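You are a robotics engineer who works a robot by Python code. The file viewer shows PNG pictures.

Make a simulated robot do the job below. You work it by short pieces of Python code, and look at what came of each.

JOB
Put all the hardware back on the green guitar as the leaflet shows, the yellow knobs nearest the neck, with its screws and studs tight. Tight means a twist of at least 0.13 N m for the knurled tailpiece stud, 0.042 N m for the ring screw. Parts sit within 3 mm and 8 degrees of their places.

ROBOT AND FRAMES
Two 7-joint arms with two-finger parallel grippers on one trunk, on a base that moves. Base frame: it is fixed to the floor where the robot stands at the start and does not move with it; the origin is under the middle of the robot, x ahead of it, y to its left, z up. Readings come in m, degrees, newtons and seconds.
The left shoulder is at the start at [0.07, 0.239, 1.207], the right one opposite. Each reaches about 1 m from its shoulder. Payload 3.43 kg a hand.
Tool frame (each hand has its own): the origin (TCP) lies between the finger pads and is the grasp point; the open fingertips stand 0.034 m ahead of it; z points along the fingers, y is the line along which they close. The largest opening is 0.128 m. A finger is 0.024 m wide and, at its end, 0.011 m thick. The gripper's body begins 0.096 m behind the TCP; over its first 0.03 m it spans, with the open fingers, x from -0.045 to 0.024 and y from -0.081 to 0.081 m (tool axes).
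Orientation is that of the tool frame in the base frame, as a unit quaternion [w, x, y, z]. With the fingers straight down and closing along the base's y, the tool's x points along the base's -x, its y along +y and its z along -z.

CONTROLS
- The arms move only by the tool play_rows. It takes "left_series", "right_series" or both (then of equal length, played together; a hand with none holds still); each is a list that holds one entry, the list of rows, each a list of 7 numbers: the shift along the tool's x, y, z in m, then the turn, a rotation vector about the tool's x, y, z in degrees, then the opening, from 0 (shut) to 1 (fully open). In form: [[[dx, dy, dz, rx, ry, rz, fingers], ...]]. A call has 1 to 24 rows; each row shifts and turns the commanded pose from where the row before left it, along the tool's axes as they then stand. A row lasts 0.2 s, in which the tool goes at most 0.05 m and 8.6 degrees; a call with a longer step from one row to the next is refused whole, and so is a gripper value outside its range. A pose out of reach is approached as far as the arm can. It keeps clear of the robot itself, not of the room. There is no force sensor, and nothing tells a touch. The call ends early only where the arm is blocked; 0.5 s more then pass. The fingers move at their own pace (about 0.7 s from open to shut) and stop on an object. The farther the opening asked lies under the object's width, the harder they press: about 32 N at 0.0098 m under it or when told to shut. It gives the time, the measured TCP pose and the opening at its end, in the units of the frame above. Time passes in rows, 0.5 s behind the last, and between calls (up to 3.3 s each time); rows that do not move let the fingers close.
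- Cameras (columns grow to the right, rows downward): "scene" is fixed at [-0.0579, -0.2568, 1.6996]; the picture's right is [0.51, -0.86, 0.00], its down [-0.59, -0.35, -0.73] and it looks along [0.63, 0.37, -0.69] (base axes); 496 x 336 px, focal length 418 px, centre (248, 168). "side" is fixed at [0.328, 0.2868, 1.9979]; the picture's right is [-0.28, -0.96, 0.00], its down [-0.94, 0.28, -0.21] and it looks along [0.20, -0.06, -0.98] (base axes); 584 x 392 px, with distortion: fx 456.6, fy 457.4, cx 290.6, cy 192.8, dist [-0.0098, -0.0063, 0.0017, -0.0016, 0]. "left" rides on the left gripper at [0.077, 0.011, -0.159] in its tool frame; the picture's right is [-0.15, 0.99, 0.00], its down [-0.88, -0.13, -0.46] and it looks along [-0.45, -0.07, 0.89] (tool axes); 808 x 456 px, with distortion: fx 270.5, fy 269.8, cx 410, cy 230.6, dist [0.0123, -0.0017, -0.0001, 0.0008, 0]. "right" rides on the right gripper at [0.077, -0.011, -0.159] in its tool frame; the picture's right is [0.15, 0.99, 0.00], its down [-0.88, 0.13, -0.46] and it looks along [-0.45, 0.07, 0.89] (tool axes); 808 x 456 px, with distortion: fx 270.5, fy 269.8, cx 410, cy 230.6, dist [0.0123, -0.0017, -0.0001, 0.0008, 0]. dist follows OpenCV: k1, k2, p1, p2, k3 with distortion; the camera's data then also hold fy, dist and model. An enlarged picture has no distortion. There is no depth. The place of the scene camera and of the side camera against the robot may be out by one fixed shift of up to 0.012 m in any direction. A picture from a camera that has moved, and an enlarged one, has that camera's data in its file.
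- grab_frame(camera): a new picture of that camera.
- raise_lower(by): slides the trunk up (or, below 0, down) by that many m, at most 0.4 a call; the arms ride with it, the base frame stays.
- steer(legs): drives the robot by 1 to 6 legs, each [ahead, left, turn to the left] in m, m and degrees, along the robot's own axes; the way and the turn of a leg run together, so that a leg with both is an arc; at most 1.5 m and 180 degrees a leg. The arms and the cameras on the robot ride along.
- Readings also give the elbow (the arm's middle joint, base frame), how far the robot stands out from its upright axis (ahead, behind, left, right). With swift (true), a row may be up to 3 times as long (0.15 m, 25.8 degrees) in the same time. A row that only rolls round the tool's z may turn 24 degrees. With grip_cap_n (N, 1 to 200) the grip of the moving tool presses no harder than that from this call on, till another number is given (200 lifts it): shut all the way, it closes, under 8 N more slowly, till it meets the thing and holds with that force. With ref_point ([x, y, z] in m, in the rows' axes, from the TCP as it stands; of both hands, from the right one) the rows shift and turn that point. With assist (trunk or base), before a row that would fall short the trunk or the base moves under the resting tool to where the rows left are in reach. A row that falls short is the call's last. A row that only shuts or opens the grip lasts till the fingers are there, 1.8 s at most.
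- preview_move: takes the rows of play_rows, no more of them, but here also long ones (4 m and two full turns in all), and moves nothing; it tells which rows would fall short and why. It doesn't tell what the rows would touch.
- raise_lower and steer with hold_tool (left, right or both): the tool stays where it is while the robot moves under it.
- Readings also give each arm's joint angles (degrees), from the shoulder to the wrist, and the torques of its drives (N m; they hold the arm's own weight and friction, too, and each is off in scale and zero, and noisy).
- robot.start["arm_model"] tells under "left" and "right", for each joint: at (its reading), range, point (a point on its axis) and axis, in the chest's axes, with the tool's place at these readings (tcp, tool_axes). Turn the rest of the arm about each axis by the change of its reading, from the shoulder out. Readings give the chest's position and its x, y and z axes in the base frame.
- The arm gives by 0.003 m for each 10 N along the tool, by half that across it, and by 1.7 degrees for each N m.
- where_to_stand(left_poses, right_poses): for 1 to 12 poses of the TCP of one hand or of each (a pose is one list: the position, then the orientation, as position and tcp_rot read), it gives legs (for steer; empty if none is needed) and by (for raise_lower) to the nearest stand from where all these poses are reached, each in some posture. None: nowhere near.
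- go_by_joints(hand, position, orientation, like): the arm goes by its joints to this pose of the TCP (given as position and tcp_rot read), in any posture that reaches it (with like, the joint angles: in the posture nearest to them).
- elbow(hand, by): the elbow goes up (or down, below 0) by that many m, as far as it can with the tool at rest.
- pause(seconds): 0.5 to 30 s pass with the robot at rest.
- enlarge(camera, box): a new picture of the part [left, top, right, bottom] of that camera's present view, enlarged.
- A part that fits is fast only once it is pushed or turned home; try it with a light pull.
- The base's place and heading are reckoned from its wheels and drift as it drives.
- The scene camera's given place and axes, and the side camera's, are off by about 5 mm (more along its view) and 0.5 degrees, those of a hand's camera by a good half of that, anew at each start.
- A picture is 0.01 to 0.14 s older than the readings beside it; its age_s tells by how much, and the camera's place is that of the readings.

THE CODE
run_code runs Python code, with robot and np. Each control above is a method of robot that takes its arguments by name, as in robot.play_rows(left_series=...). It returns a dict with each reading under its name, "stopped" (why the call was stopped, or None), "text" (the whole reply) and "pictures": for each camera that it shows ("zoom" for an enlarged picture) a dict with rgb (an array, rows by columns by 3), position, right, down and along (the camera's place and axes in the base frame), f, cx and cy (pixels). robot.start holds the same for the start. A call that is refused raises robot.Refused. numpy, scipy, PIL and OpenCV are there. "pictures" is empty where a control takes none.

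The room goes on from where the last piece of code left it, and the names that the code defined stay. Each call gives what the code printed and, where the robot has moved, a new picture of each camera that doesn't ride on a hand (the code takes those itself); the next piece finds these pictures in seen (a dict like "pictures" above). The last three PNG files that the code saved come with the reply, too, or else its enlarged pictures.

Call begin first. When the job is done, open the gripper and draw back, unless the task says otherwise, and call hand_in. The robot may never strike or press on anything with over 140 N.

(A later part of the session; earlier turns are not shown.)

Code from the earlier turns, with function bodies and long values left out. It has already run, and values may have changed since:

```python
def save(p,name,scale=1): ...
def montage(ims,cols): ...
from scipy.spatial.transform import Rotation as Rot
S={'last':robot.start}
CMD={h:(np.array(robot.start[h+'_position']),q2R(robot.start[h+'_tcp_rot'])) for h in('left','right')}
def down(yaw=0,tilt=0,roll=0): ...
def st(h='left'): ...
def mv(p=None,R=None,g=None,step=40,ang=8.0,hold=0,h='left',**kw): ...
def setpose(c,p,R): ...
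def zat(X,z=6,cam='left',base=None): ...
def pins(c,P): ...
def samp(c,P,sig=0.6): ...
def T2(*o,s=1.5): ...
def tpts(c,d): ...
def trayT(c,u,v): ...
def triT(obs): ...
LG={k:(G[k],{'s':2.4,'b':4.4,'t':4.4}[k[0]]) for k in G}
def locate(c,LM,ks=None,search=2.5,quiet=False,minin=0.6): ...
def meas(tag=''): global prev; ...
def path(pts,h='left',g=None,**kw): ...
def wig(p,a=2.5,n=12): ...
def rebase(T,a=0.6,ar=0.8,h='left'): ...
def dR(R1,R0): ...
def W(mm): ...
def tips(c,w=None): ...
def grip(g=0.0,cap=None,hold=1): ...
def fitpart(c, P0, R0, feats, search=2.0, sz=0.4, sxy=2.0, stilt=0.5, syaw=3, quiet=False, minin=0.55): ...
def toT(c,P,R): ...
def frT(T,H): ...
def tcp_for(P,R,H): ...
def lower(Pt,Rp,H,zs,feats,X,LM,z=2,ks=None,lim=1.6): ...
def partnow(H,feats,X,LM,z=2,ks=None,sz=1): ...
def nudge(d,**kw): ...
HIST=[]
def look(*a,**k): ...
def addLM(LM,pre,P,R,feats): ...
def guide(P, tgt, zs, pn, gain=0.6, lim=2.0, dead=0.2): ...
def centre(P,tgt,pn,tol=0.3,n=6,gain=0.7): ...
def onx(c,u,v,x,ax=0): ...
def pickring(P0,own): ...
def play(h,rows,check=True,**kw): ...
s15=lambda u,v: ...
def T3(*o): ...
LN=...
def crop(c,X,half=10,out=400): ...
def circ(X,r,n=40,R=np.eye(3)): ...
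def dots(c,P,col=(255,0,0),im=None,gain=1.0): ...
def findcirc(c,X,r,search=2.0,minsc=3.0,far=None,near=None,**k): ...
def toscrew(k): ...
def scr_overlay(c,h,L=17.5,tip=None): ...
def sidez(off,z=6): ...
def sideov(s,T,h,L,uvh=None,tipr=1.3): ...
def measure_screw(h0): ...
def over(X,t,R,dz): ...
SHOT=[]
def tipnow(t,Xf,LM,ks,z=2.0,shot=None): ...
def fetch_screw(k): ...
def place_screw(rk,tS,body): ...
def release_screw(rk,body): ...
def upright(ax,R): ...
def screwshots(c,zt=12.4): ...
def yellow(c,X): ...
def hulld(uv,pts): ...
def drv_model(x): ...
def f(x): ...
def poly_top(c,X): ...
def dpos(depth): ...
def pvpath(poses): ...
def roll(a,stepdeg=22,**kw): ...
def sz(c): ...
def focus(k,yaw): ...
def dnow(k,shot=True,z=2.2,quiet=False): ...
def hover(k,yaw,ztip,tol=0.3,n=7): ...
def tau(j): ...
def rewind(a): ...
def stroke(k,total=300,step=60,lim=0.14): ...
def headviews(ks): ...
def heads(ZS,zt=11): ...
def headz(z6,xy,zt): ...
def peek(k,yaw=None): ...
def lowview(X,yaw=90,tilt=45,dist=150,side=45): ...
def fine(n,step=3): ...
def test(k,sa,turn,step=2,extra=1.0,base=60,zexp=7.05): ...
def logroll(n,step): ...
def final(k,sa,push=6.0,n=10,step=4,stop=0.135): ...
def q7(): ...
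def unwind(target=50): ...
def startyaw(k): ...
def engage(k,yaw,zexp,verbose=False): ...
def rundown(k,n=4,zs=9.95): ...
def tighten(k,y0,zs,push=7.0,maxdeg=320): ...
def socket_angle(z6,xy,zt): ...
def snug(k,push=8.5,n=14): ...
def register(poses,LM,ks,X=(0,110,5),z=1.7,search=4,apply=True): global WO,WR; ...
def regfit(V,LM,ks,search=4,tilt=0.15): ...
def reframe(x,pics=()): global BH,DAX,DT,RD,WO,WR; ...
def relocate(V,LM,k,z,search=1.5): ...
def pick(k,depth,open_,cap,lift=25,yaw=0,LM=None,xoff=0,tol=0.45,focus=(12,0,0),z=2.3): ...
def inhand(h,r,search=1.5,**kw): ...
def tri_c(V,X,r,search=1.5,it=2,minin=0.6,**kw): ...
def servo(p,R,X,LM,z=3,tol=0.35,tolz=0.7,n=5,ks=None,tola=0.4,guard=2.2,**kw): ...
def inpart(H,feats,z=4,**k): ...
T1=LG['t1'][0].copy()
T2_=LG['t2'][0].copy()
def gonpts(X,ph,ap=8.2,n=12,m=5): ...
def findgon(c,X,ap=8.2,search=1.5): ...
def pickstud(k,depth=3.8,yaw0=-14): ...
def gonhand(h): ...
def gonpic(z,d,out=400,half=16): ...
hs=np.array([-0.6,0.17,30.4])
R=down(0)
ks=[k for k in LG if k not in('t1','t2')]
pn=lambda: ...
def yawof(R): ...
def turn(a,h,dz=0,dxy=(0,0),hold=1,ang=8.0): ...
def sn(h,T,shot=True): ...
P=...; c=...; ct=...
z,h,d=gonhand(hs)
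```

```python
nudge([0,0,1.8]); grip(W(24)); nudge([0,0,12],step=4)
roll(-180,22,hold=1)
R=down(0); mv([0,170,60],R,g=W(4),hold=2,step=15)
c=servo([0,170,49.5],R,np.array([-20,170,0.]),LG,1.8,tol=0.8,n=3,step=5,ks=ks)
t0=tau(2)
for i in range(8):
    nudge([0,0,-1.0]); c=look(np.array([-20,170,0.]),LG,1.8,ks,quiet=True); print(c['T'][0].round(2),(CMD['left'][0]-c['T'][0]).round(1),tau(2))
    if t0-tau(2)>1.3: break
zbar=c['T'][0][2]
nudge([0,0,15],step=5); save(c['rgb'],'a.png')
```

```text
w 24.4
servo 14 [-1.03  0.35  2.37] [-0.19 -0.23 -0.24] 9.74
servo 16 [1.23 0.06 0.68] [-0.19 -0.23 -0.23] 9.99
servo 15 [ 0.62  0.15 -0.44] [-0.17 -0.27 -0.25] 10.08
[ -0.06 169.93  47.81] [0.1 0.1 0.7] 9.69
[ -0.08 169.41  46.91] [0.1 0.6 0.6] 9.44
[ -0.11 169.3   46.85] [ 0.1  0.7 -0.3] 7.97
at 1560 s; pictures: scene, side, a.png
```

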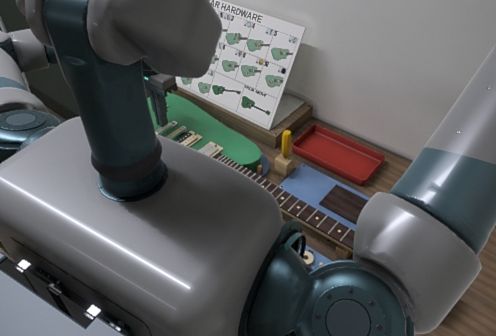

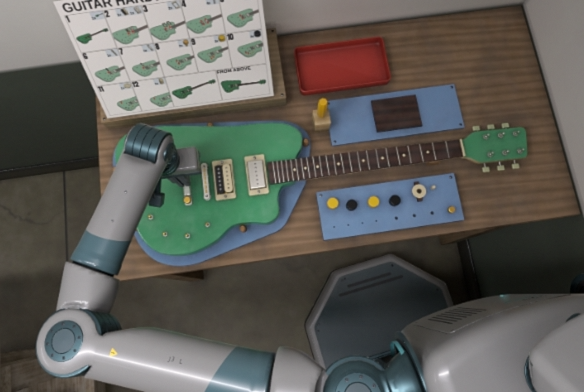

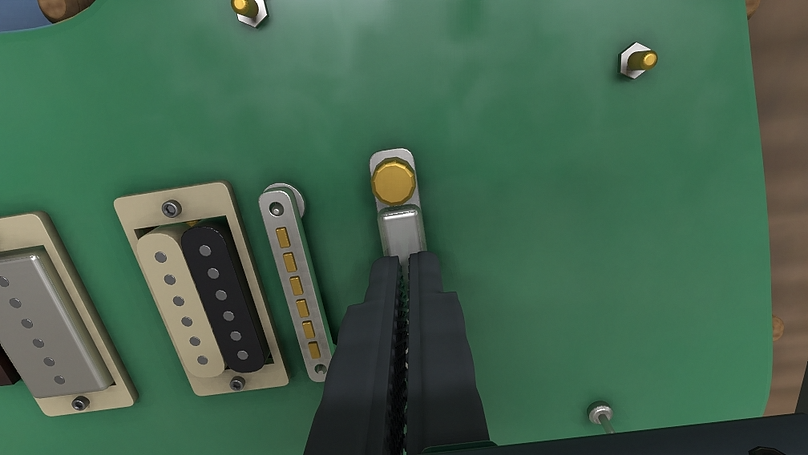

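```python
def spose(T,sg,yaw,off=7,z=42.5):
    R=down(yaw); return np.array([T[0],T[1],z])-R@[sg*off,0.13,0],R
def sgo(T,sg,yaw,off=7,z=42.5,**k):
    p,R=spose(T,sg,yaw,off,z); return mv(p,R,**k)
def head(c,T,ze):
    z6=zat(np.array([T[0],T[1],ze]),6); setpose(z6,*c['T']); d=findgon(z6,[T[0],T[1],ze],search=0.9); return z6,d
def align(T,sg,yaw,off=7,z=42.5,n=3,tol=0.5):
    p,R=spose(T,sg,yaw,off,z)
    for i in range(n):
        mv(p,R,hold=1,step=4); c=look(T,LG,1.7,ks,quiet=True); e=c['T'][0]-p
        if abs(e@R[:,1])<tol and abs(e@R[:,0])<0.9 and abs(e[2])<1.2: break
        if i<n-1: rebase(c['T'],0.7,0)
    return c,e
def stroke(T,sg,ze,cap=12,a=30,sub=3,lim=-0.19,pic=True):
    # fingers are open, at any yaw within +-a
    y0=yawof(CMD['left'][1]); h=CMD['left'][1].T@(np.array([T[0],T[1],ze])-CMD['left'][0])
    for yy in np.linspace(y0,a,max(2,int(abs(a-y0)/20)+2))[1:]: sgo(T,sg,yy)
    c,e=align(T,sg,a); z6,d=head(c,T,ze)
    r=play('left',[[0,0,0,0,0,0,0.]]*2,grip_cap_n=cap); w=r['left_gripper_width']*1000; t0=tau(6); ts=[]
    h=CMD['left'][1].T@(np.array([T[0],T[1],ze])-CMD['left'][0])
    for i in range(sub):
        turn(2*a/sub,h,dz=-1.25*2*a/sub/360); ts.append(tau(6))
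        if tau(6)<lim: break
    c2=look(T,LG,1.7,ks,quiet=True); z7,d2=head(c2,T,ze-0.2)
    print('e',e.round(1),'C',d['C'][:2].round(2),'ph %.1f -> %.1f'%(d['ph'],d2['ph']),'yaw %.1f'%yawof(c2['T'][1]),'w %.1f'%w,'tw',t0,ts,'t2',tau(2),'n',len(c['nm']),len(c2['nm']))
    if pic: SHOT.extend([np.clip(crop(q,np.array([T[0],T[1],ze]),26,300)['rgb']*1.4,0,255).astype(np.uint8) for q in (z6,z7)])
    return ts
SHOT.clear(); ze=17.28
sgo(T1,-1,0,z=62,g=W(22),hold=1,step=15); c,e=align(T1,-1,0,z=56); print(e); z6,d=head(c,T1,ze); print(d)
sgo(T1,-1,0,z=48,hold=1,step=4); c,e=align(T1,-1,0); print(e,tau(2))
for k in range(2):
    ts=stroke(T1,-1,ze); ze-=0.208; play('left',[[0,0,0,0,0,0,W(22)]]*2)
save(montage(SHOT,4),'a.png')
```

```text
[-0.0884  0.086  -0.2292]
{'C': array([-40.9192, 170.1   ,  17.28  ]), 'ph': np.float64(-0.7340964554449343), 'sc': np.float64(4.926684379577637)}
[ 0.0961  0.1513 -0.4827] 9.73
e [-0.4 -0.1 -0.9] C [-40.97 170.13] ph -0.3 -> -0.6 yaw -30.0 w 16.2 tw 0.0 [-0.1, -0.08, -0.09] t2 9.06 n 13 4
e [-0.   0.1 -0.6] C [-40.96 170.13] ph 0.3 -> 0.5 yaw -30.5 w 15.9 tw -0.02 [-0.07, -0.05, -0.09] t2 9.21 n 13 4
at 1583 s; pictures: scene, side, a.png
```

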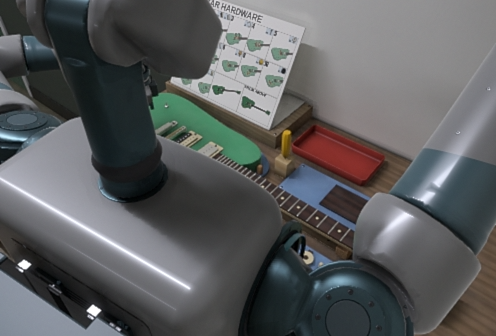

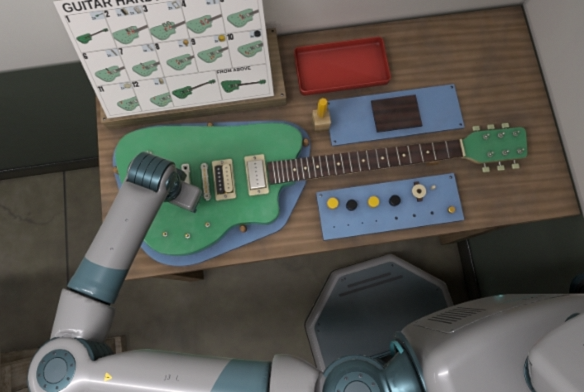

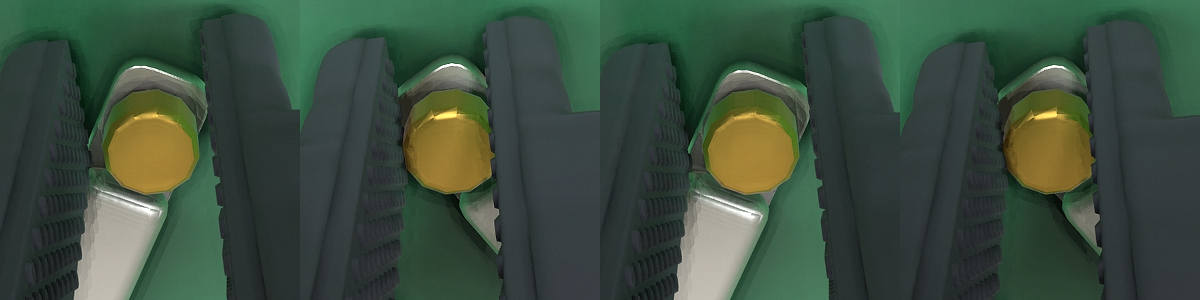

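```python
SHOT.clear()
for k in range(12):
    ts=stroke(T1,-1,ze,lim=-0.16,pic=(k%4==3))
    if ts[-1]<-0.16: print('torque'); break
    ze-=0.208; play('left',[[0,0,0,0,0,0,W(22)]]*2)
print(ze); save(montage(SHOT,6) if SHOT else HIST[-1]['rgb'],'a.png')
```

```text
e [ 0.4  0.3 -0.3] C [-40.96 170.13] ph -0.2 -> 0.6 yaw -30.1 w 16.0 tw -0.08 [0.01, -0.09, -0.02] t2 9.78 n 13 4
e [-0.3 -0.6  0. ] C [-40.94 170.16] ph 1.4 -> 0.8 yaw -30.2 w 16.2 tw 0.0 [-0.09, -0.08, -0.06] t2 9.34 n 13 4
e [-0.1  0.  -0.5] C [-40.92 170.15] ph 2.4 -> 2.7 yaw -30.2 w 16.0 tw -0.02 [-0.01, -0.09, -0.12] t2 10.26 n 13 4
e [-0.7 -0.2  0.1] C [-40.94 170.13] ph 1.9 -> 3.2 yaw -30.0 w 16.2 tw -0.07 [-0.08, 0.0, -0.03] t2 10.27 n 13 4
e [-0.8 -0.3  0.7] C [-40.93 170.13] ph 3.0 -> 3.2 yaw -29.9 w 15.9 tw -0.07 [-0.06, -0.09, -0.09] t2 10.49 n 13 4
e [-0.3  0.3 -0. ] C [-40.97 170.15] ph 3.6 -> 4.4 yaw -30.1 w 16.1 tw -0.02 [-0.08, -0.09, -0.07] t2 9.6 n 13 4
e [ 0.2  0.5 -0.5] C [-41.02 170.15] ph 3.5 -> 3.4 yaw -30.3 w 15.9 tw -0.02 [-0.07, -0.02, -0.05] t2 11.69 n 13 4
e [ 0.8  0.1 -0.7] C [-40.94 170.16] ph 4.2 -> 2.5 yaw -30.4 w 16.2 tw -0.03 [-0.08, -0.09, 0.0] t2 10.04 n 13 5
e [ 0.4 -0.3  0.1] C [-40.96 170.14] ph 6.2 -> 6.5 yaw -30.2 w 16.2 tw -0.03 [-0.11, -0.1, -0.07] t2 9.42 n 13 4
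e [-0.4  0.2  0.1] C [-40.95 170.13] ph 5.5 -> 8.1 yaw -30.2 w 15.9 tw -0.02 [-0.02, -0.1, -0.11] t2 9.54 n 13 4
e [-0.1 -0.2  0.3] C [-40.96 170.14] ph 8.4 -> 7.1 yaw -30.2 w 16.3 tw 0.01 [-0.11, -0.13, -0.12] t2 8.92 n 13 4
e [ 0.4  0.1 -0.9] C [-40.97 170.14] ph 8.0 -> 6.4 yaw -30.2 w 15.9 tw 0.01 [-0.08, -0.06, -0.09] t2 9.8 n 13 4
14.36800000000001
at 1710 s; pictures: scene, side, a.png
```

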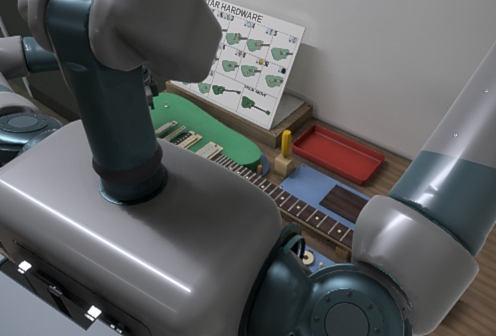

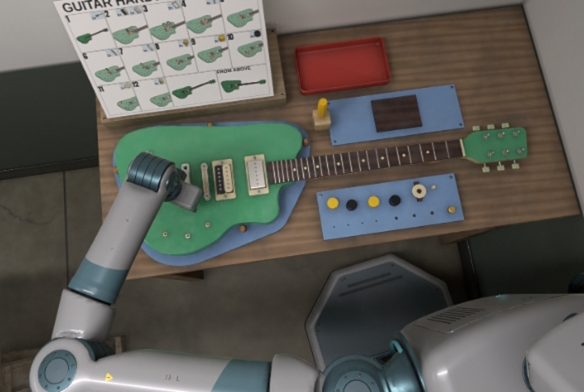

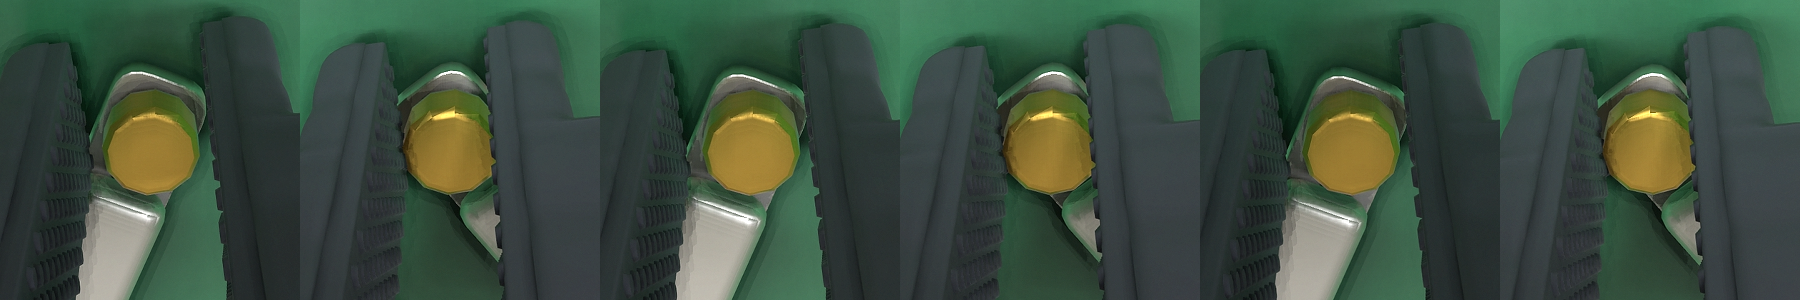

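```python
SHOT.clear()
for k in range(10):
    ts=stroke(T1,-1,ze,lim=-0.18,sub=6,pic=True)
    if ts[-1]<-0.18: print('torque'); break
    ze-=0.208; play('left',[[0,0,0,0,0,0,W(22)]]*2)
print(ze); save(montage(SHOT[-4:],4),'a.png')
```

```text
e [-0.  -0.3  0.3] C [-40.96 170.14] ph 8.9 -> 12.6 yaw -30.1 w 16.2 tw -0.02 [-0.1, -0.1, -0.08, -0.11, -0.05, -0.07] t2 10.86 n 13 4
e [ 0.1 -0.4  0.2] C [-40.97 170.14] ph 10.3 -> 10.2 yaw -29.9 w 15.8 tw -0.01 [-0.03, -0.09, -0.04, 0.01, -0.07, -0.07] t2 11.95 n 13 4
e [ 0.3 -0.3  0.2] C [-41.02 170.1 ] ph 10.5 -> 13.4 yaw -30.2 w 15.9 tw -0.01 [-0.05, -0.11, -0.11, -0.11, -0.07, -0.09] t2 10.96 n 13 4
e [0.1 0.1 0.7] C [-41.   170.14] ph 11.9 -> 14.1 yaw -30.2 w 16.1 tw -0.1 [-0.09, -0.1, -0.1, -0.09, -0.06, -0.05] t2 8.88 n 13 4
e [ 0.5 -0.  -0.8] C [-41.02 170.14] ph 13.4 -> 14.6 yaw -29.9 w 16.0 tw -0.06 [-0.05, -0.08, -0.09, -0.08, -0.05, -0.07] t2 9.76 n 13 4
e [ 0.7  0.2 -0.5] C [-40.98 170.14] ph 14.2 -> -12.9 yaw -30.2 w 15.6 tw -0.08 [-0.06, -0.1, -0.09, -0.07, -0.09, 0.0] t2 10.38 n 13 4
e [-0.1 -0.1 -0.1] C [-41.02 170.11] ph -14.6 -> -2.9 yaw -29.9 w 16.1 tw -0.04 [-0.05, -0.1, -0.1, -0.03, -0.11, -0.06] t2 8.53 n 13 5
e [ 0.2  0.2 -0.8] C [-40.99 170.1 ] ph -1.9 -> -10.2 yaw -29.8 w 16.0 tw -0.07 [-0.13, 0.01, -0.13, -0.11, -0.15, -0.15] t2 10.44 n 13 4
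e [ 0.5 -0.2  0.3] C [-40.94 170.16] ph -11.5 -> -12.2 yaw -29.9 w 16.1 tw 0.02 [-0.13, -0.04, -0.12, -0.09, -0.1, -0.08] t2 10.51 n 13 4
e [0.1 0.1 0.6] C [-40.83 170.16] ph -12.4 -> -11.5 yaw -29.6 w 16.0 tw -0.05 [-0.02, -0.12, -0.12, -0.12, -0.03, -0.15] t2 10.18 n 13 4
12.288000000000007
at 1835 s; pictures: scene, side, a.png
```

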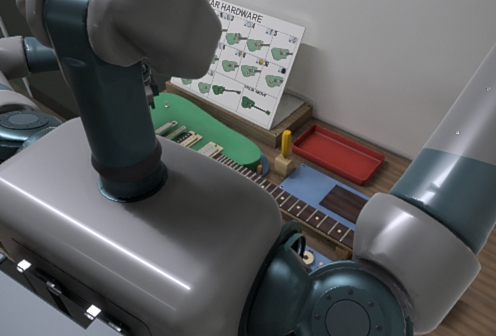

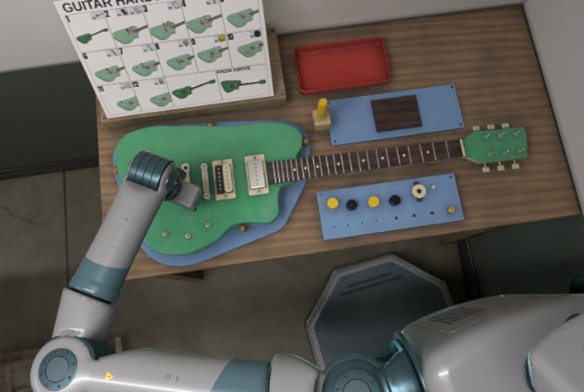

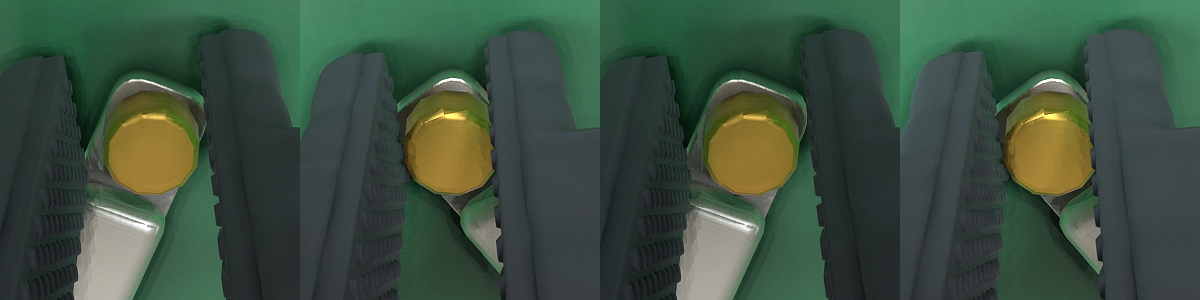

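```python
ze=12.9
def tighten(T,sg,cap,a=20,off=5,step=3,lim=-0.30,ze=12.9):
    y0=yawof(CMD['left'][1])
    for yy in np.linspace(y0,0,3)[1:]: sgo(T,sg,yy)
    sgo(T,sg,0,off); sgo(T,sg,a,off)
    c,e=align(T,sg,a,off,n=4,tol=0.35); z6,d=head(c,T,ze); print('e',e.round(1),'ph0 %.1f'%d['ph'],d['C'].round(2))
    r=play('left',[[0,0,0,0,0,0,0.]]*3,grip_cap_n=cap); print('w',round(r['left_gripper_width']*1000,1),tau(6))
    h=CMD['left'][1].T@(np.array([T[0],T[1],ze])-CMD['left'][0]); out=[]
    for i in range(int(2*a/step)):
        turn(step,h); c2=look(T,LG,1.7,ks,quiet=True); z7,d2=head(c2,T,ze)
        print('yaw %.1f ph %.1f'%(yawof(c2['T'][1]),d2['ph']),'tau',S['last']['left_joint torques']); out.append(tau(6))
        if len(out)>1 and np.mean(out[-2:])<lim: break
    SHOT.extend([gonpic(z6,d,400),gonpic(z7,d2,400)]); return out
SHOT.clear(); o=tighten(T1,-1,24); save(montage(SHOT,2),'a.png')
```

```text
e [0.4 0.2 0.3] ph0 -13.4 [-41.04 170.15  12.9 ]
w 15.8 -0.07
yaw 17.4 ph 14.5 tau [17.25, 5.25, 10.86, 1.4, 0.46, 0.6, -0.15]
yaw 14.5 ph 12.5 tau [16.49, 6.95, 11.08, 0.82, 0.11, 0.54, -0.12]
yaw 11.4 ph 10.2 tau [16.91, 7.58, 10.59, 0.56, -0.18, 0.14, -0.12]
yaw 8.5 ph 7.4 tau [16.89, 7.45, 10.65, 0.09, -0.3, -0.26, -0.14]
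yaw 5.4 ph 4.8 tau [16.95, 9.42, 11.27, 0.21, -0.54, -0.6, -0.16]
yaw 2.6 ph 2.1 tau [16.34, 9.51, 10.7, 1.1, -0.03, -0.69, -0.15]
yaw -0.4 ph 2.4 tau [16.78, 8.28, 10.78, 1.23, 0.46, -0.38, -0.15]
yaw -3.6 ph 1.4 tau [15.51, 7.86, 10.11, 1.52, 0.43, -0.26, -0.18]
yaw -6.4 ph -0.3 tau [15.43, 6.67, 9.95, 1.53, 0.36, -0.31, -0.13]
yaw -9.6 ph 0.1 tau [15.13, 7.78, 9.92, 1.76, 0.41, -0.23, -0.13]
yaw -12.5 ph -0.4 tau [15.94, 7.01, 10.38, 0.59, -0.07, -0.05, -0.1]
yaw -15.6 ph 6.7 tau [16.53, 7.43, 10.89, -0.13, -0.57, 0.15, -0.12]
yaw -18.4 ph 4.7 tau [16.75, 7.56, 10.05, 0.7, -0.14, 0.0, -0.13]
at 1848 s; pictures: scene, side, a.png
```

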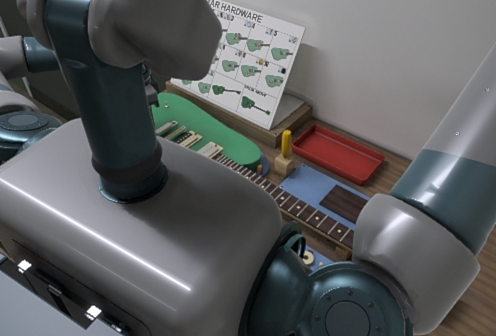

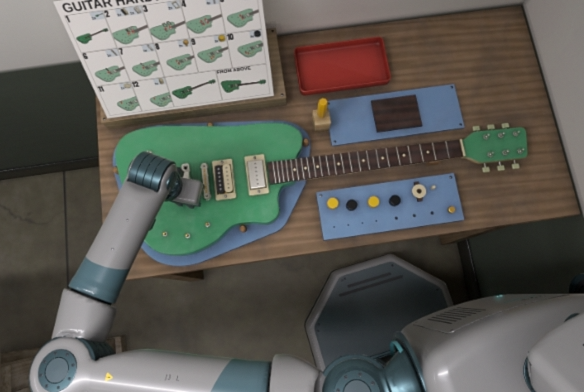

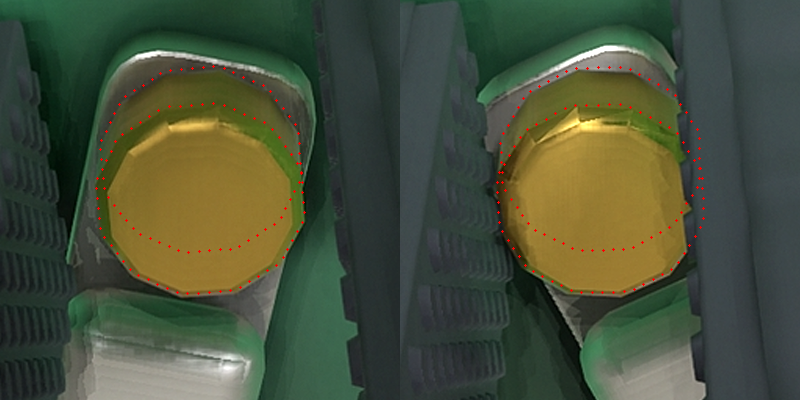

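```python
def tighten(T,sg,cap,a=15,off=4,step=3,ze=12.9,z=42.0):
    play('left',[[0,0,0,0,0,0,W(22)]]*2)
    y0=yawof(CMD['left'][1])
    sgo(T,sg,0,max(off,5),z); sgo(T,sg,0,off,z); sgo(T,sg,a,off,z)
    c,e=align(T,sg,a,off,z,n=4,tol=0.35); z6,d=head(c,T,ze); print('e',e.round(1),'ph0 %.1f'%d['ph'],d['C'].round(2))
    r=play('left',[[0,0,0,0,0,0,0.]]*3,grip_cap_n=cap); print('w',round(r['left_gripper_width']*1000,1),tau(6))
    h=CMD['left'][1].T@(np.array([T[0],T[1],ze])-CMD['left'][0]); out=[]
    for i in range(int(2*a/step)):
        turn(step,h,hold=0); out.append(S['last']['left_joint torques'])
    out=np.array(out); print('tw',out[:,6],'mean last half %.3f'%out[len(out)//2:,6].mean(),'t5',out[:,5],'t2',out[:,2])
    play('left',[[0,0,0,0,0,0,W(22)]]*2); sgo(T,sg,a,off,z,hold=1)
    c2=look(T,LG,1.7,ks,quiet=True); z7,d2=head(c2,T,ze); print('ph1 %.1f'%d2['ph'],'turned %.1f'%((d['ph']-d2['ph']+5)%30-5))
    SHOT.extend([gonpic(z6,d,400),gonpic(z7,d2,400)]); return out
SHOT.clear()
for i in range(3): o=tighten(T1,-1,200)
save(montage(SHOT,3),'a.png')
```

```text
e [-0.3  0.3  0.5] ph0 0.8 [-40.98 170.14  12.9 ]
w 15.5 -0.08
tw [-0.18 -0.15 -0.09 -0.15 -0.15 -0.18 -0.15 -0.19 -0.18 -0.19] mean last half -0.178 t5 [-0.34  0.72  0.19 -0.1  -0.48 -0.7  -0.45 -0.33 -0.26 -0.38] t2 [ 9.31 10.76  9.55  9.57  9.23  8.12  8.16  8.87  9.07  9.78]
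ph1 -13.3 turned 14.1
e [-0.3  0.1  0.4] ph0 -12.8 [-41.03 170.12  12.9 ]
w 15.5 -0.1
tw [-0.18 -0.2  -0.21 -0.24 -0.19 -0.18 -0.14 -0.17 -0.13 -0.06] mean last half -0.136 t5 [-0.53 -0.41 -0.19 -0.4  -0.41  0.17  0.02 -0.18 -0.27 -0.32] t2 [ 9.13  9.08  9.41  9.77  9.88 10.7  10.74  9.82  9.53  9.04]
ph1 9.9 turned 7.3
e [-0.3 -1.   0.1] ph0 10.6 [-40.97 170.11  12.9 ]
w 15.3 -0.05
tw [-0.12 -0.15 -0.21 -0.21 -0.23 -0.25 -0.24 -0.24 -0.15 -0.14] mean last half -0.204 t5 [0.8  0.66 1.1  0.81 1.05 0.72 0.84 0.95 0.84 0.58] t2 [ 9.87  9.87 10.04  9.73  9.84  9.58  9.71 10.36 10.21 10.4 ]
ph1 6.9 turned 3.7
at 1889 s; pictures: scene, side, a.png
```

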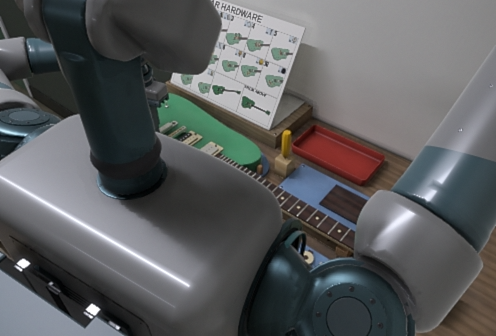

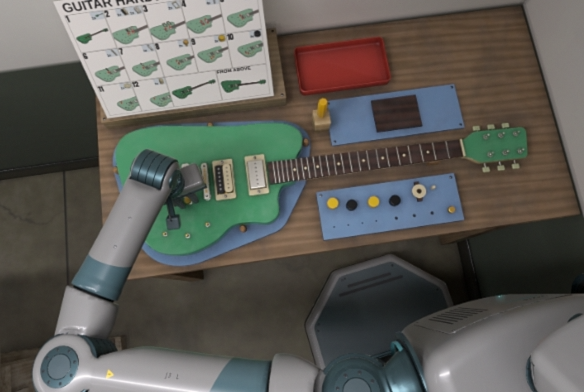

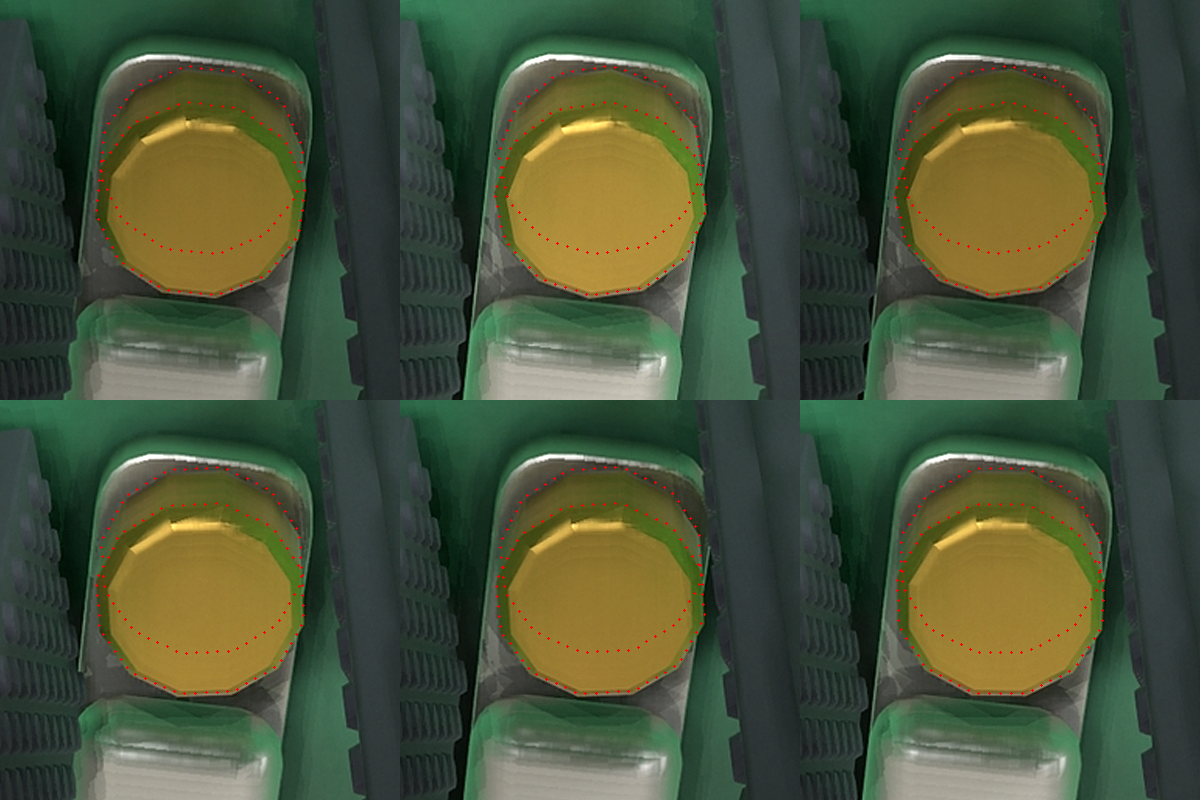

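```python
SHOT.clear()
for i in range(2): o=tighten(T1,-1,200)
h=CMD['left'][1].T@(np.array([T1[0],T1[1],12.9])-CMD['left'][0]); out=[]
for i in range(10):
    turn(3,h,hold=0); out.append(S['last']['left_joint torques'])
out=np.array(out); print('free',out[:,6],out[:,6].mean(),out[:,5])
sgo(T1,-1,0,4,42); nudge([0,0,20],step=5)
save(montage(SHOT,4),'a.png')
```

```text
e [-0.   0.3 -0.5] ph0 6.4 [-41.02 170.16  12.9 ]
w 15.3 -0.04
tw [-0.19 -0.18 -0.14 -0.16 -0.21 -0.22 -0.19 -0.16 -0.18 -0.17] mean last half -0.184 t5 [-0.38  0.65  0.53  0.55  0.67  0.54  0.02  0.01 -0.25  0.25] t2 [10.01 10.75 11.02 10.4  10.69 10.95 11.31 11.67 10.21 10.32]
ph1 3.9 turned 2.5
e [-0.3 -0.4 -1. ] ph0 3.4 [-41.03 170.1   12.9 ]
w 15.3 -0.07
tw [-0.23 -0.17 -0.17 -0.12 -0.14 -0.19 -0.24 -0.25 -0.23 -0.18] mean last half -0.218 t5 [ 0.26  0.25  0.51  0.84  1.03  1.13  0.98  0.79  0.08 -0.08] t2 [ 9.17 10.29  9.67 10.72 10.86 11.17  9.73 10.61  9.76  9.89]
ph1 0.5 turned 2.9
free [-0.07 -0.04 -0.04 -0.04 -0.03 -0.01 -0.04 -0.04 -0.04 -0.07] -0.041999999999999996 [ 0.04 -0.03 -0.05 -0.06  0.09  0.    0.04 -0.01  0.12 -0.08]
at 1922 s; pictures: scene, side, a.png
```

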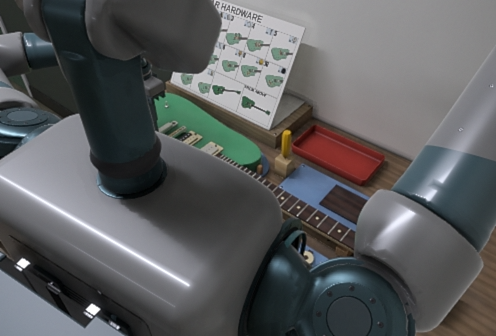

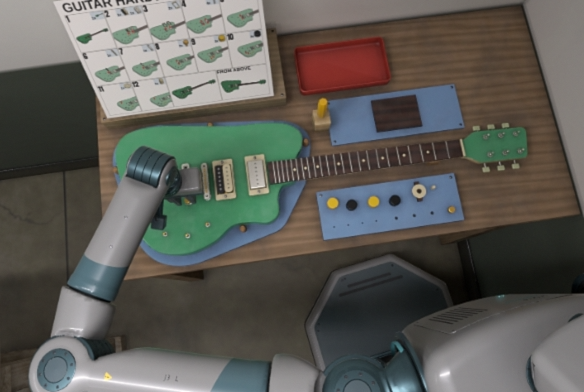

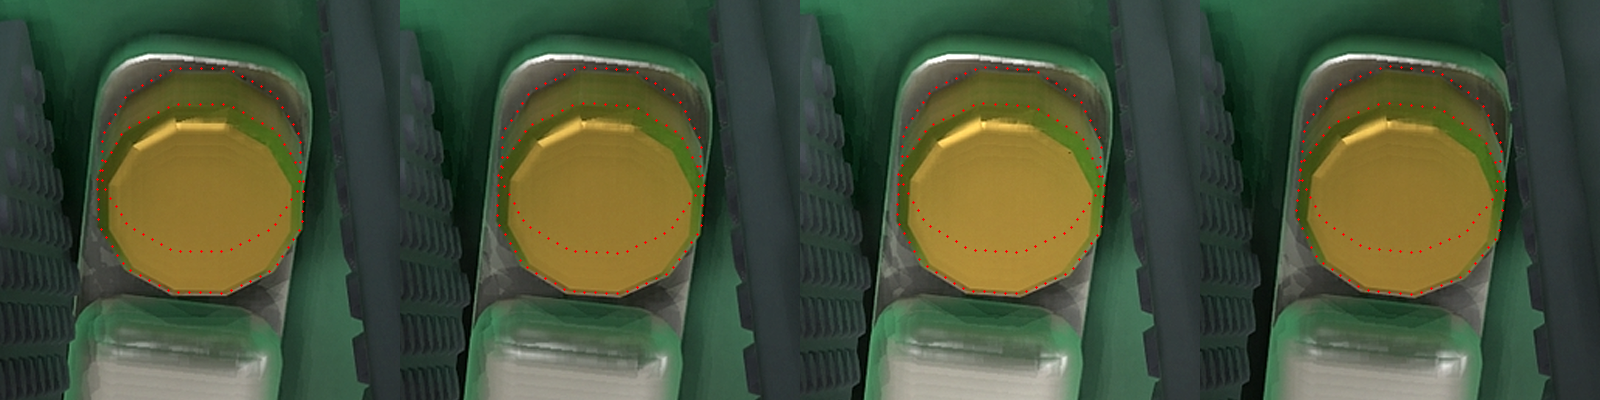

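```python
mv([-45,160,150],down(0),step=25); mv([-90,-100,150],down(0)); mv([-140,-450,90],down(-14),hold=1)
LN['o3']=(np.array([-143.85,-414.66,-35.7]),4.22)
c=look(LN['u2'][0]+[12,25,0],LN,2.3,['o1','o2','n2','wa','wao']); print(relocate([c],LN,'o3',-35.7))
hs=pickstud('u2')
z,h,d=gonhand(hs); print(h,d); save(gonpic(z,d,400),'b.png'); st()
hs=np.array([h[0],0.17,h[2]])
mv([-140,-440,150],down(0),step=30); mv([-90,-100,150],down(0)); R=down(0); mv([20,150,130],R); mv([41,170,100],R,hold=1)
c=servo(over(T2_,hs,R,36),R,T2_+[-15,-10,0],LG,1.7,tol=0.8,n=3,step=15,ks=ks); print(c['nm'])
z,h,d=gonhand(hs); print(h,d['ph']); save(c['rgb'],'a.png')
```

```text
loc ['o1', 'o2', 'n2', 'wa', 'wao'] d [ 0.07  0.2   0.2  -0.   -0.    0.01] res 0.1
(array([-143.92, -414.72,  -35.7 ]), 1)
servo 6 [ 2.57 -0.45 -0.06] [-0.14 -0.16  0.09] 9.11
servo 6 [-0.65 -0.42  0.25] [-0.16 -0.16  0.12] 9.33
servo 6 [-0.38 -0.5   0.21] [-0.12 -0.1   0.12] 9.3
{'C': array([-143.6546, -459.7727,  -21.5792]), 'ph': np.float64(-14.400009160690686), 'sc': np.float64(6.3631110191345215)} ['n2', 'wa', 'wao', 'o1', 'o2', 'o3']
servo 5 [-1.45 -1.04 -0.48] [ 0.01 -0.13  0.01] 9.01
servo 5 [ 0.27 -1.03 -0.36] [-0.05 -0.04  0.  ] 9.41
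servo 5 [ 0.39 -0.35 -0.26] [-0.03 -0.12  0.04] 9.18
servo 5 [ 0.19  0.55 -0.08] [-0.04 -0.14  0.01] 9.28
servo 5 [0.04 0.32 0.07] [-0.04 -0.14  0.01] 9.34
{'C': array([-143.6974, -459.7141,  -21.5792]), 'ph': np.float64(-13.853718686184713), 'sc': np.float64(6.294882297515869)} [ 0.0905 -0.1473 30.2689]
w 15.2
[ 0.0509  0.235  30.2691] {'C': array([-143.9861, -458.5811,   22.605 ]), 'ph': np.float64(14.641556411250313), 'sc': np.float64(4.403989315032959)}
l pos [-144.2 -459.8   53. ] err [-0.5  0.1  0.4] [-0.   -0.   -0.02] w 15.2 q [ 77  -7 -94 117  77 -94 101] tau [20.77, -1.84, 9.51, 1.76, 0.16, 0.04, -0.07]
servo 12 [0.64 1.04 0.08] [-0.14 -0.14  0.02] 9.94
servo 13 [-0.54  1.36 -0.48] [-0.15 -0.18  0.02] 10.26
servo 12 [ 0.73  0.39 -0.29] [-0.21 -0.11  0.02] 9.99
['pm0', 'pm2', 'pm5', 'z0', 'z1', 'z2', 'z3', 'z4', 'z5', 's3', 'g1', 'g2']
[ 0.0584  0.2594 30.2688] -0.7462307561365691
at 1948 s; pictures: scene, side, b.png, a.png
```

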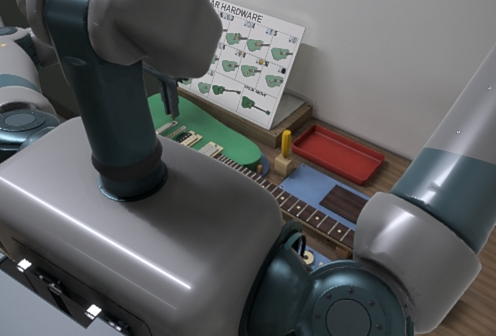

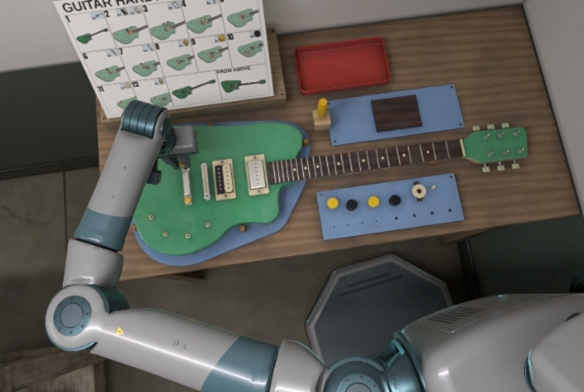

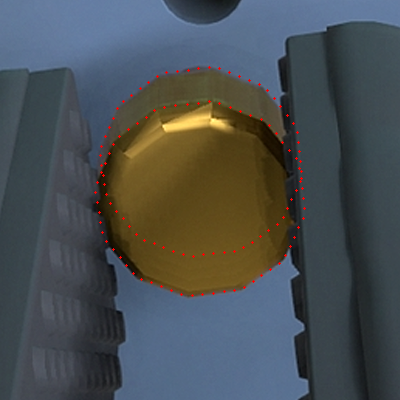

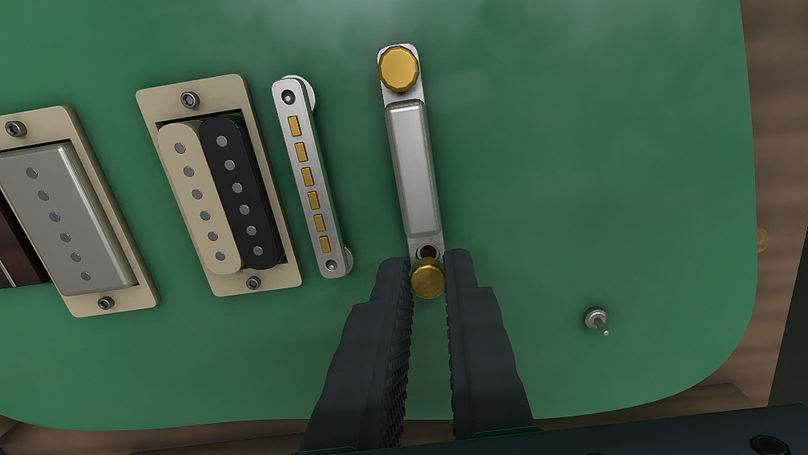

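```python
hs=np.array([0.05,0.2,30.4])
c=servo(over(T2_,hs,R,26),R,T2_+[-15,-10,0],LG,1.7,tol=0.3,tolz=0.8,n=5,step=5,ks=ks)
SHOT.clear(); pn=lambda: tipnow(hs,T2_+[-15,-10,0],LG,ks,1.7,shot=(hs,18))
c,P=pn(); t0=tau(2)
c,P=guide(P,T2_,[27,25,23,21,19,17.5],pn,lim=1.6)
for i in range(5):
    if t0-tau(2)>1.3: break
    e=T2_[:2]-P[:2]; e[np.abs(e)<0.25]=0
    nudge([*(e*0.4),-1.0],step=3); c,P=pn()
save(montage(SHOT,5),'a.png'); z,h,d=gonhand(hs); print(h,d['ph']); st()
if P[2]<18.4:
    SHOT.clear(); c,P,ct=sn(hs,T2_)
    for i in range(4):
        turn(30,hs,dz=np.clip(-2.0-ct[2],-0.4,0.4),dxy=-0.3*ct[:2]); c,P,ct=sn(hs,T2_)
        if tau(6)<-0.2: break
    save(montage(SHOT,5),'b.png')
```

```text
servo 13 [-0.02 -0.8  -0.75] [-0.22 -0.21  0.02] 9.99
servo 13 [ 0.02 -0.29  0.76] [-0.17 -0.17  0.02] 10.27
n 13 tip [ 41.11 169.62  29.77] cmd-true [-0.   0.3 -0.8] tau [20.6, 5.49, 10.27, 0.84, 0.16, -0.05, -0.05]
n 12 tip [ 41.28 170.24  27.66] cmd-true [-0.2 -0.1 -1.4] tau [19.81, 4.62, 9.93, 0.68, 0.01, 0.13, -0.01]
n 13 tip [ 40.85 170.52  24.86] cmd-true [ 0.1 -0.5 -0.6] tau [20.55, 5.42, 10.27, 0.83, 0.19, -0.06, -0.03]
n 13 tip [ 41.06 169.59  23.76] cmd-true [-0.1  0.1 -1.5] tau [19.72, 5.51, 9.79, 0.99, 0.06, 0.13, -0.02]
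n 12 tip [ 41.09 170.22  21.24] cmd-true [-0.2 -0.3 -1. ] tau [19.85, 4.76, 9.91, 0.65, 0.01, 0.12, -0.02]
n 12 tip [ 41.16 170.51  19.73] cmd-true [-0.2 -0.7 -1.5] tau [19.92, 5.04, 10.02, 0.2, -0.06, 0.11, -0.07]
n 12 tip [ 40.96 170.09  18.62] cmd-true [-0.  -0.6 -1.9] tau [20.15, 6.32, 10.24, 0.85, -0.03, -0.09, -0.02]
n 12 tip [ 40.96 170.09  18.63] cmd-true [-0.  -0.6 -2.9] tau [18.68, 4.32, 9.29, 0.13, -0.03, 0.31, -0.06]
n 12 tip [ 40.94 170.06  18.61] cmd-true [ 0.  -0.5 -3.9] tau [17.43, 3.58, 8.31, 0.65, 0.41, 0.25, 0.0]
[ 0.0554  0.3369 30.3999] 0.5274628374863646
l pos [ 40.5 169.7  48.4] err [-0.4  0.3  3.3] [ 0.02 -0.23 -0.07] w 15.2 q [ 76  62 -83  94  83 -85  24] tau [17.43, 3.58, 8.31, 0.65, 0.41, 0.25, 0.0]
at 1954 s; pictures: scene, side, a.png
```

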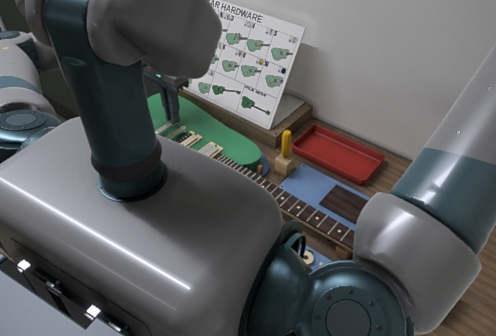

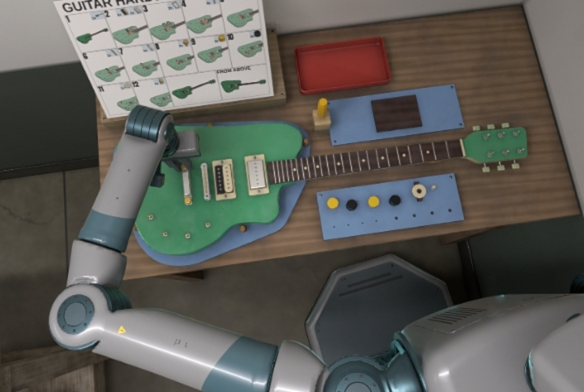

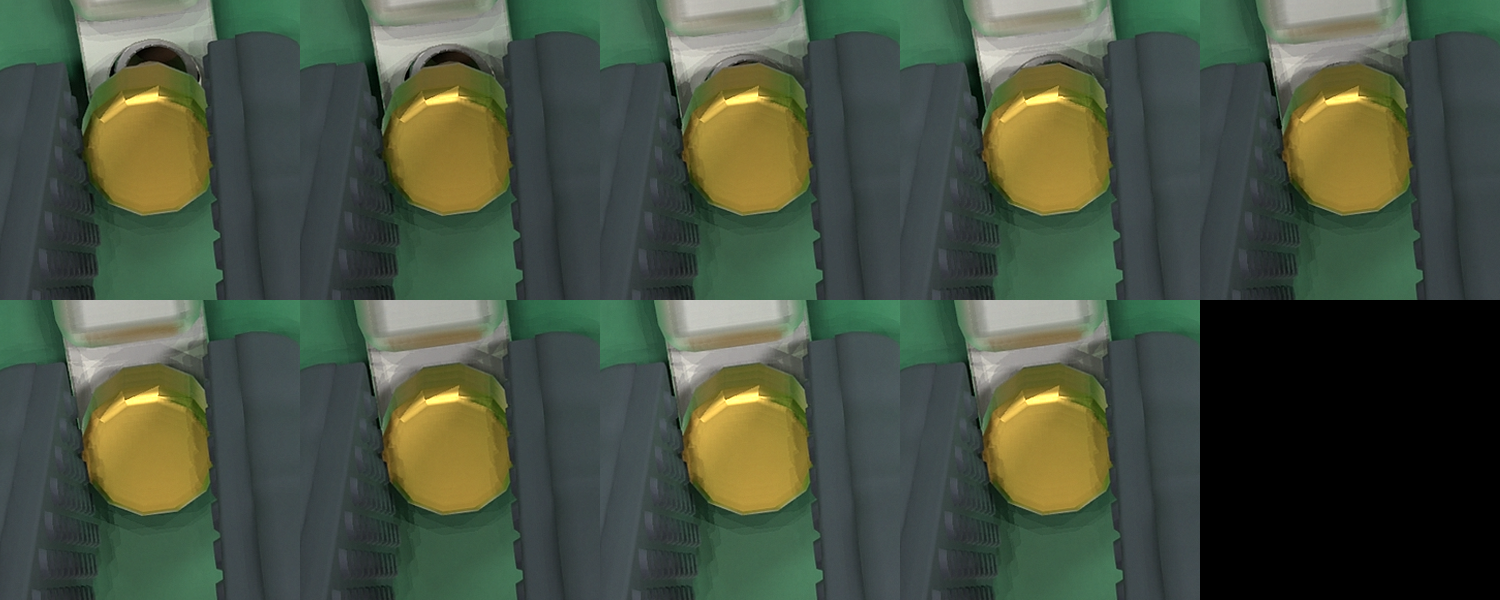

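```python
SHOT.clear(); nudge([0,0.2,1.2]); c,P,ct=sn(hs,T2_)
for i in range(6):
    turn(30,hs,dz=np.clip(-2.5-ct[2],-0.4,0.4),dxy=-0.3*ct[:2]); c,P,ct=sn(hs,T2_)
    if tau(6)<-0.2: break
save(montage(SHOT,4),'b.png')
```

```text
n 11 yaw 0.1 lag 0.06 P [ 40.94 170.05  18.57] c-t [-0.1 -0.3 -2.6] q7 24 tau [18.61, 4.23, 8.76, 1.41, 0.49, 0.26, 0.0]
n 12 yaw -29.8 lag 0.19 P [ 41.13 170.18  18.34] c-t [-0.3 -0.3 -2.3] q7 -6 tau [17.51, 3.25, 8.5, 1.2, 0.52, 0.65, -0.04]
n 7 yaw -59.5 lag 0.5 P [ 41.28 170.24  18.13] c-t [-0.3 -0.3 -2.3] q7 -36 tau [17.86, 2.92, 7.99, 1.4, 0.49, 0.41, -0.05]
n 7 yaw -89.7 lag 0.33 P [ 41.31 170.22  18.43] c-t [-0.3 -0.2 -2.8] q7 -66 tau [17.13, 2.96, 8.41, 1.33, 0.41, 0.53, -0.06]
n 2 yaw -119.8 lag 0.17 P [ 41.22 169.78  18.25] c-t [-0.1  0.3 -2.3] q7 -96 tau [16.79, 2.94, 8.12, 1.37, 0.52, 0.42, -0.08]
n 6 yaw -150.0 lag -0.01 P [ 41.24 169.94  17.86] c-t [-0.1  0.1 -2.1] q7 -126 tau [17.49, 4.25, 8.47, 0.78, 0.39, -0.23, 0.03]
n 13 yaw -179.7 lag 0.31 P [ 41.27 169.72  17.73] c-t [-0.1  0.3 -2.4] q7 -156 tau [18.21, 2.17, 8.98, 0.81, 0.49, 0.26, -0.04]
at 1963 s; pictures: scene, side, b.png
```

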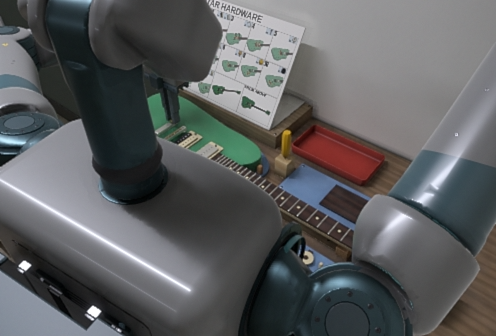

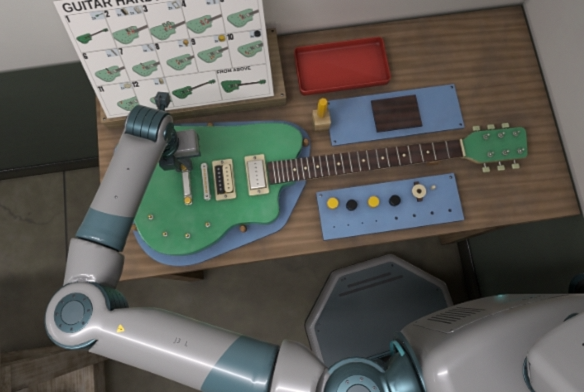

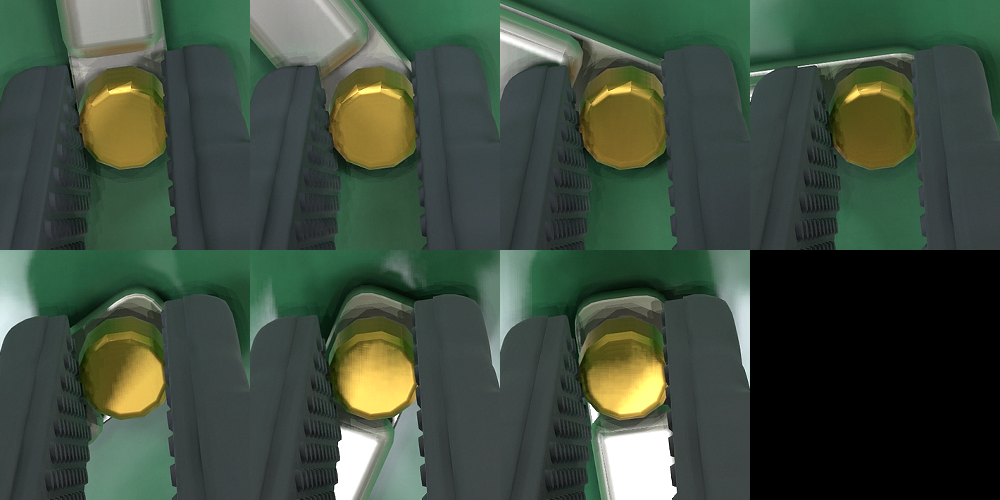

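```python
nudge([0,0,1.8]); grip(W(22)); nudge([0,0,12],step=4)
roll(-180,22,hold=1)
SHOT.clear(); ze=17.9
sgo(T2_,1,0,z=60,g=W(22),hold=1,step=15); c,e=align(T2_,1,0,z=56); print(e); z6,d=head(c,T2_,ze); print(d)
sgo(T2_,1,0,z=48,hold=1,step=4); c,e=align(T2_,1,0); print(e,tau(2))
for k in range(11):
    ts=stroke(T2_,1,ze,cap=16,lim=-0.17,pic=(k%5==0))
    if ts[-1]<-0.17: print('torque'); break
    ze-=0.208; play('left',[[0,0,0,0,0,0,W(22)]]*2)
print(ze); save(montage(SHOT,6),'a.png')
```

```text
w 22.3
[ 0.4586 -0.6884  0.2602]
{'C': array([ 41.0456, 170.0888,  17.9   ]), 'ph': np.float64(-0.6359936149275978), 'sc': np.float64(5.2113518714904785)}
[-0.3217  0.481  -0.1121] 10.11
e [0.2 0.1 0.2] C [ 40.99 169.98] ph -0.5 -> 0.2 yaw -29.9 w 16.1 tw -0.02 [0.01, 0.01, -0.04] t2 9.3 n 7 12
e [-0.1 -0.   0.6] C [ 40.97 170.05] ph 0.6 -> 3.8 yaw -29.6 w 15.9 tw -0.08 [-0.03, -0.06, -0.03] t2 9.63 n 7 12
e [ 0.5 -0.3  0.6] C [ 40.96 169.98] ph 1.1 -> 1.2 yaw -30.0 w 15.7 tw 0.01 [-0.05, -0.09, -0.05] t2 8.61 n 7 12
e [ 0.3 -0.3  0. ] C [ 40.96 169.94] ph 2.2 -> 6.2 yaw -29.5 w 16.1 tw 0.01 [-0.04, -0.06, -0.05] t2 8.49 n 7 12
e [ 0.   0.1 -0.5] C [ 40.95 170.03] ph 4.2 -> 6.9 yaw -30.0 w 15.7 tw -0.07 [-0.06, -0.06, -0.02] t2 10.42 n 7 12
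e [-0.  -0.1  0.6] C [ 40.93 170.  ] ph 5.1 -> 8.7 yaw -29.7 w 15.7 tw 0.0 [-0.06, -0.06, -0.02] t2 8.92 n 7 12
e [-0.2 -0.1  0.9] C [ 40.95 169.97] ph 8.3 -> 9.8 yaw -30.2 w 15.7 tw -0.1 [-0.07, -0.04, -0.05] t2 10.77 n 7 12
e [ 0.2 -0.3  1. ] C [ 40.94 169.97] ph 8.9 -> 9.6 yaw -30.1 w 15.9 tw 0.0 [-0.06, -0.05, -0.05] t2 8.21 n 7 12
e [ 0.  -0.2 -0.3] C [ 40.92 169.94] ph 9.3 -> 10.6 yaw -30.1 w 15.8 tw 0.0 [-0.07, -0.05, -0.06] t2 10.06 n 7 12
e [0.1 0.1 0.8] C [ 40.95 169.98] ph 9.2 -> 9.0 yaw -30.4 w 15.9 tw -0.05 [-0.06, -0.07, -0.05] t2 9.66 n 7 12
e [-0.1  0.4  0.7] C [ 40.95 169.98] ph 9.4 -> 12.0 yaw -30.0 w 15.8 tw -0.06 [-0.05, -0.07, -0.04] t2 9.34 n 7 12
15.612000000000013
at 2076 s; pictures: scene, side, a.png
```

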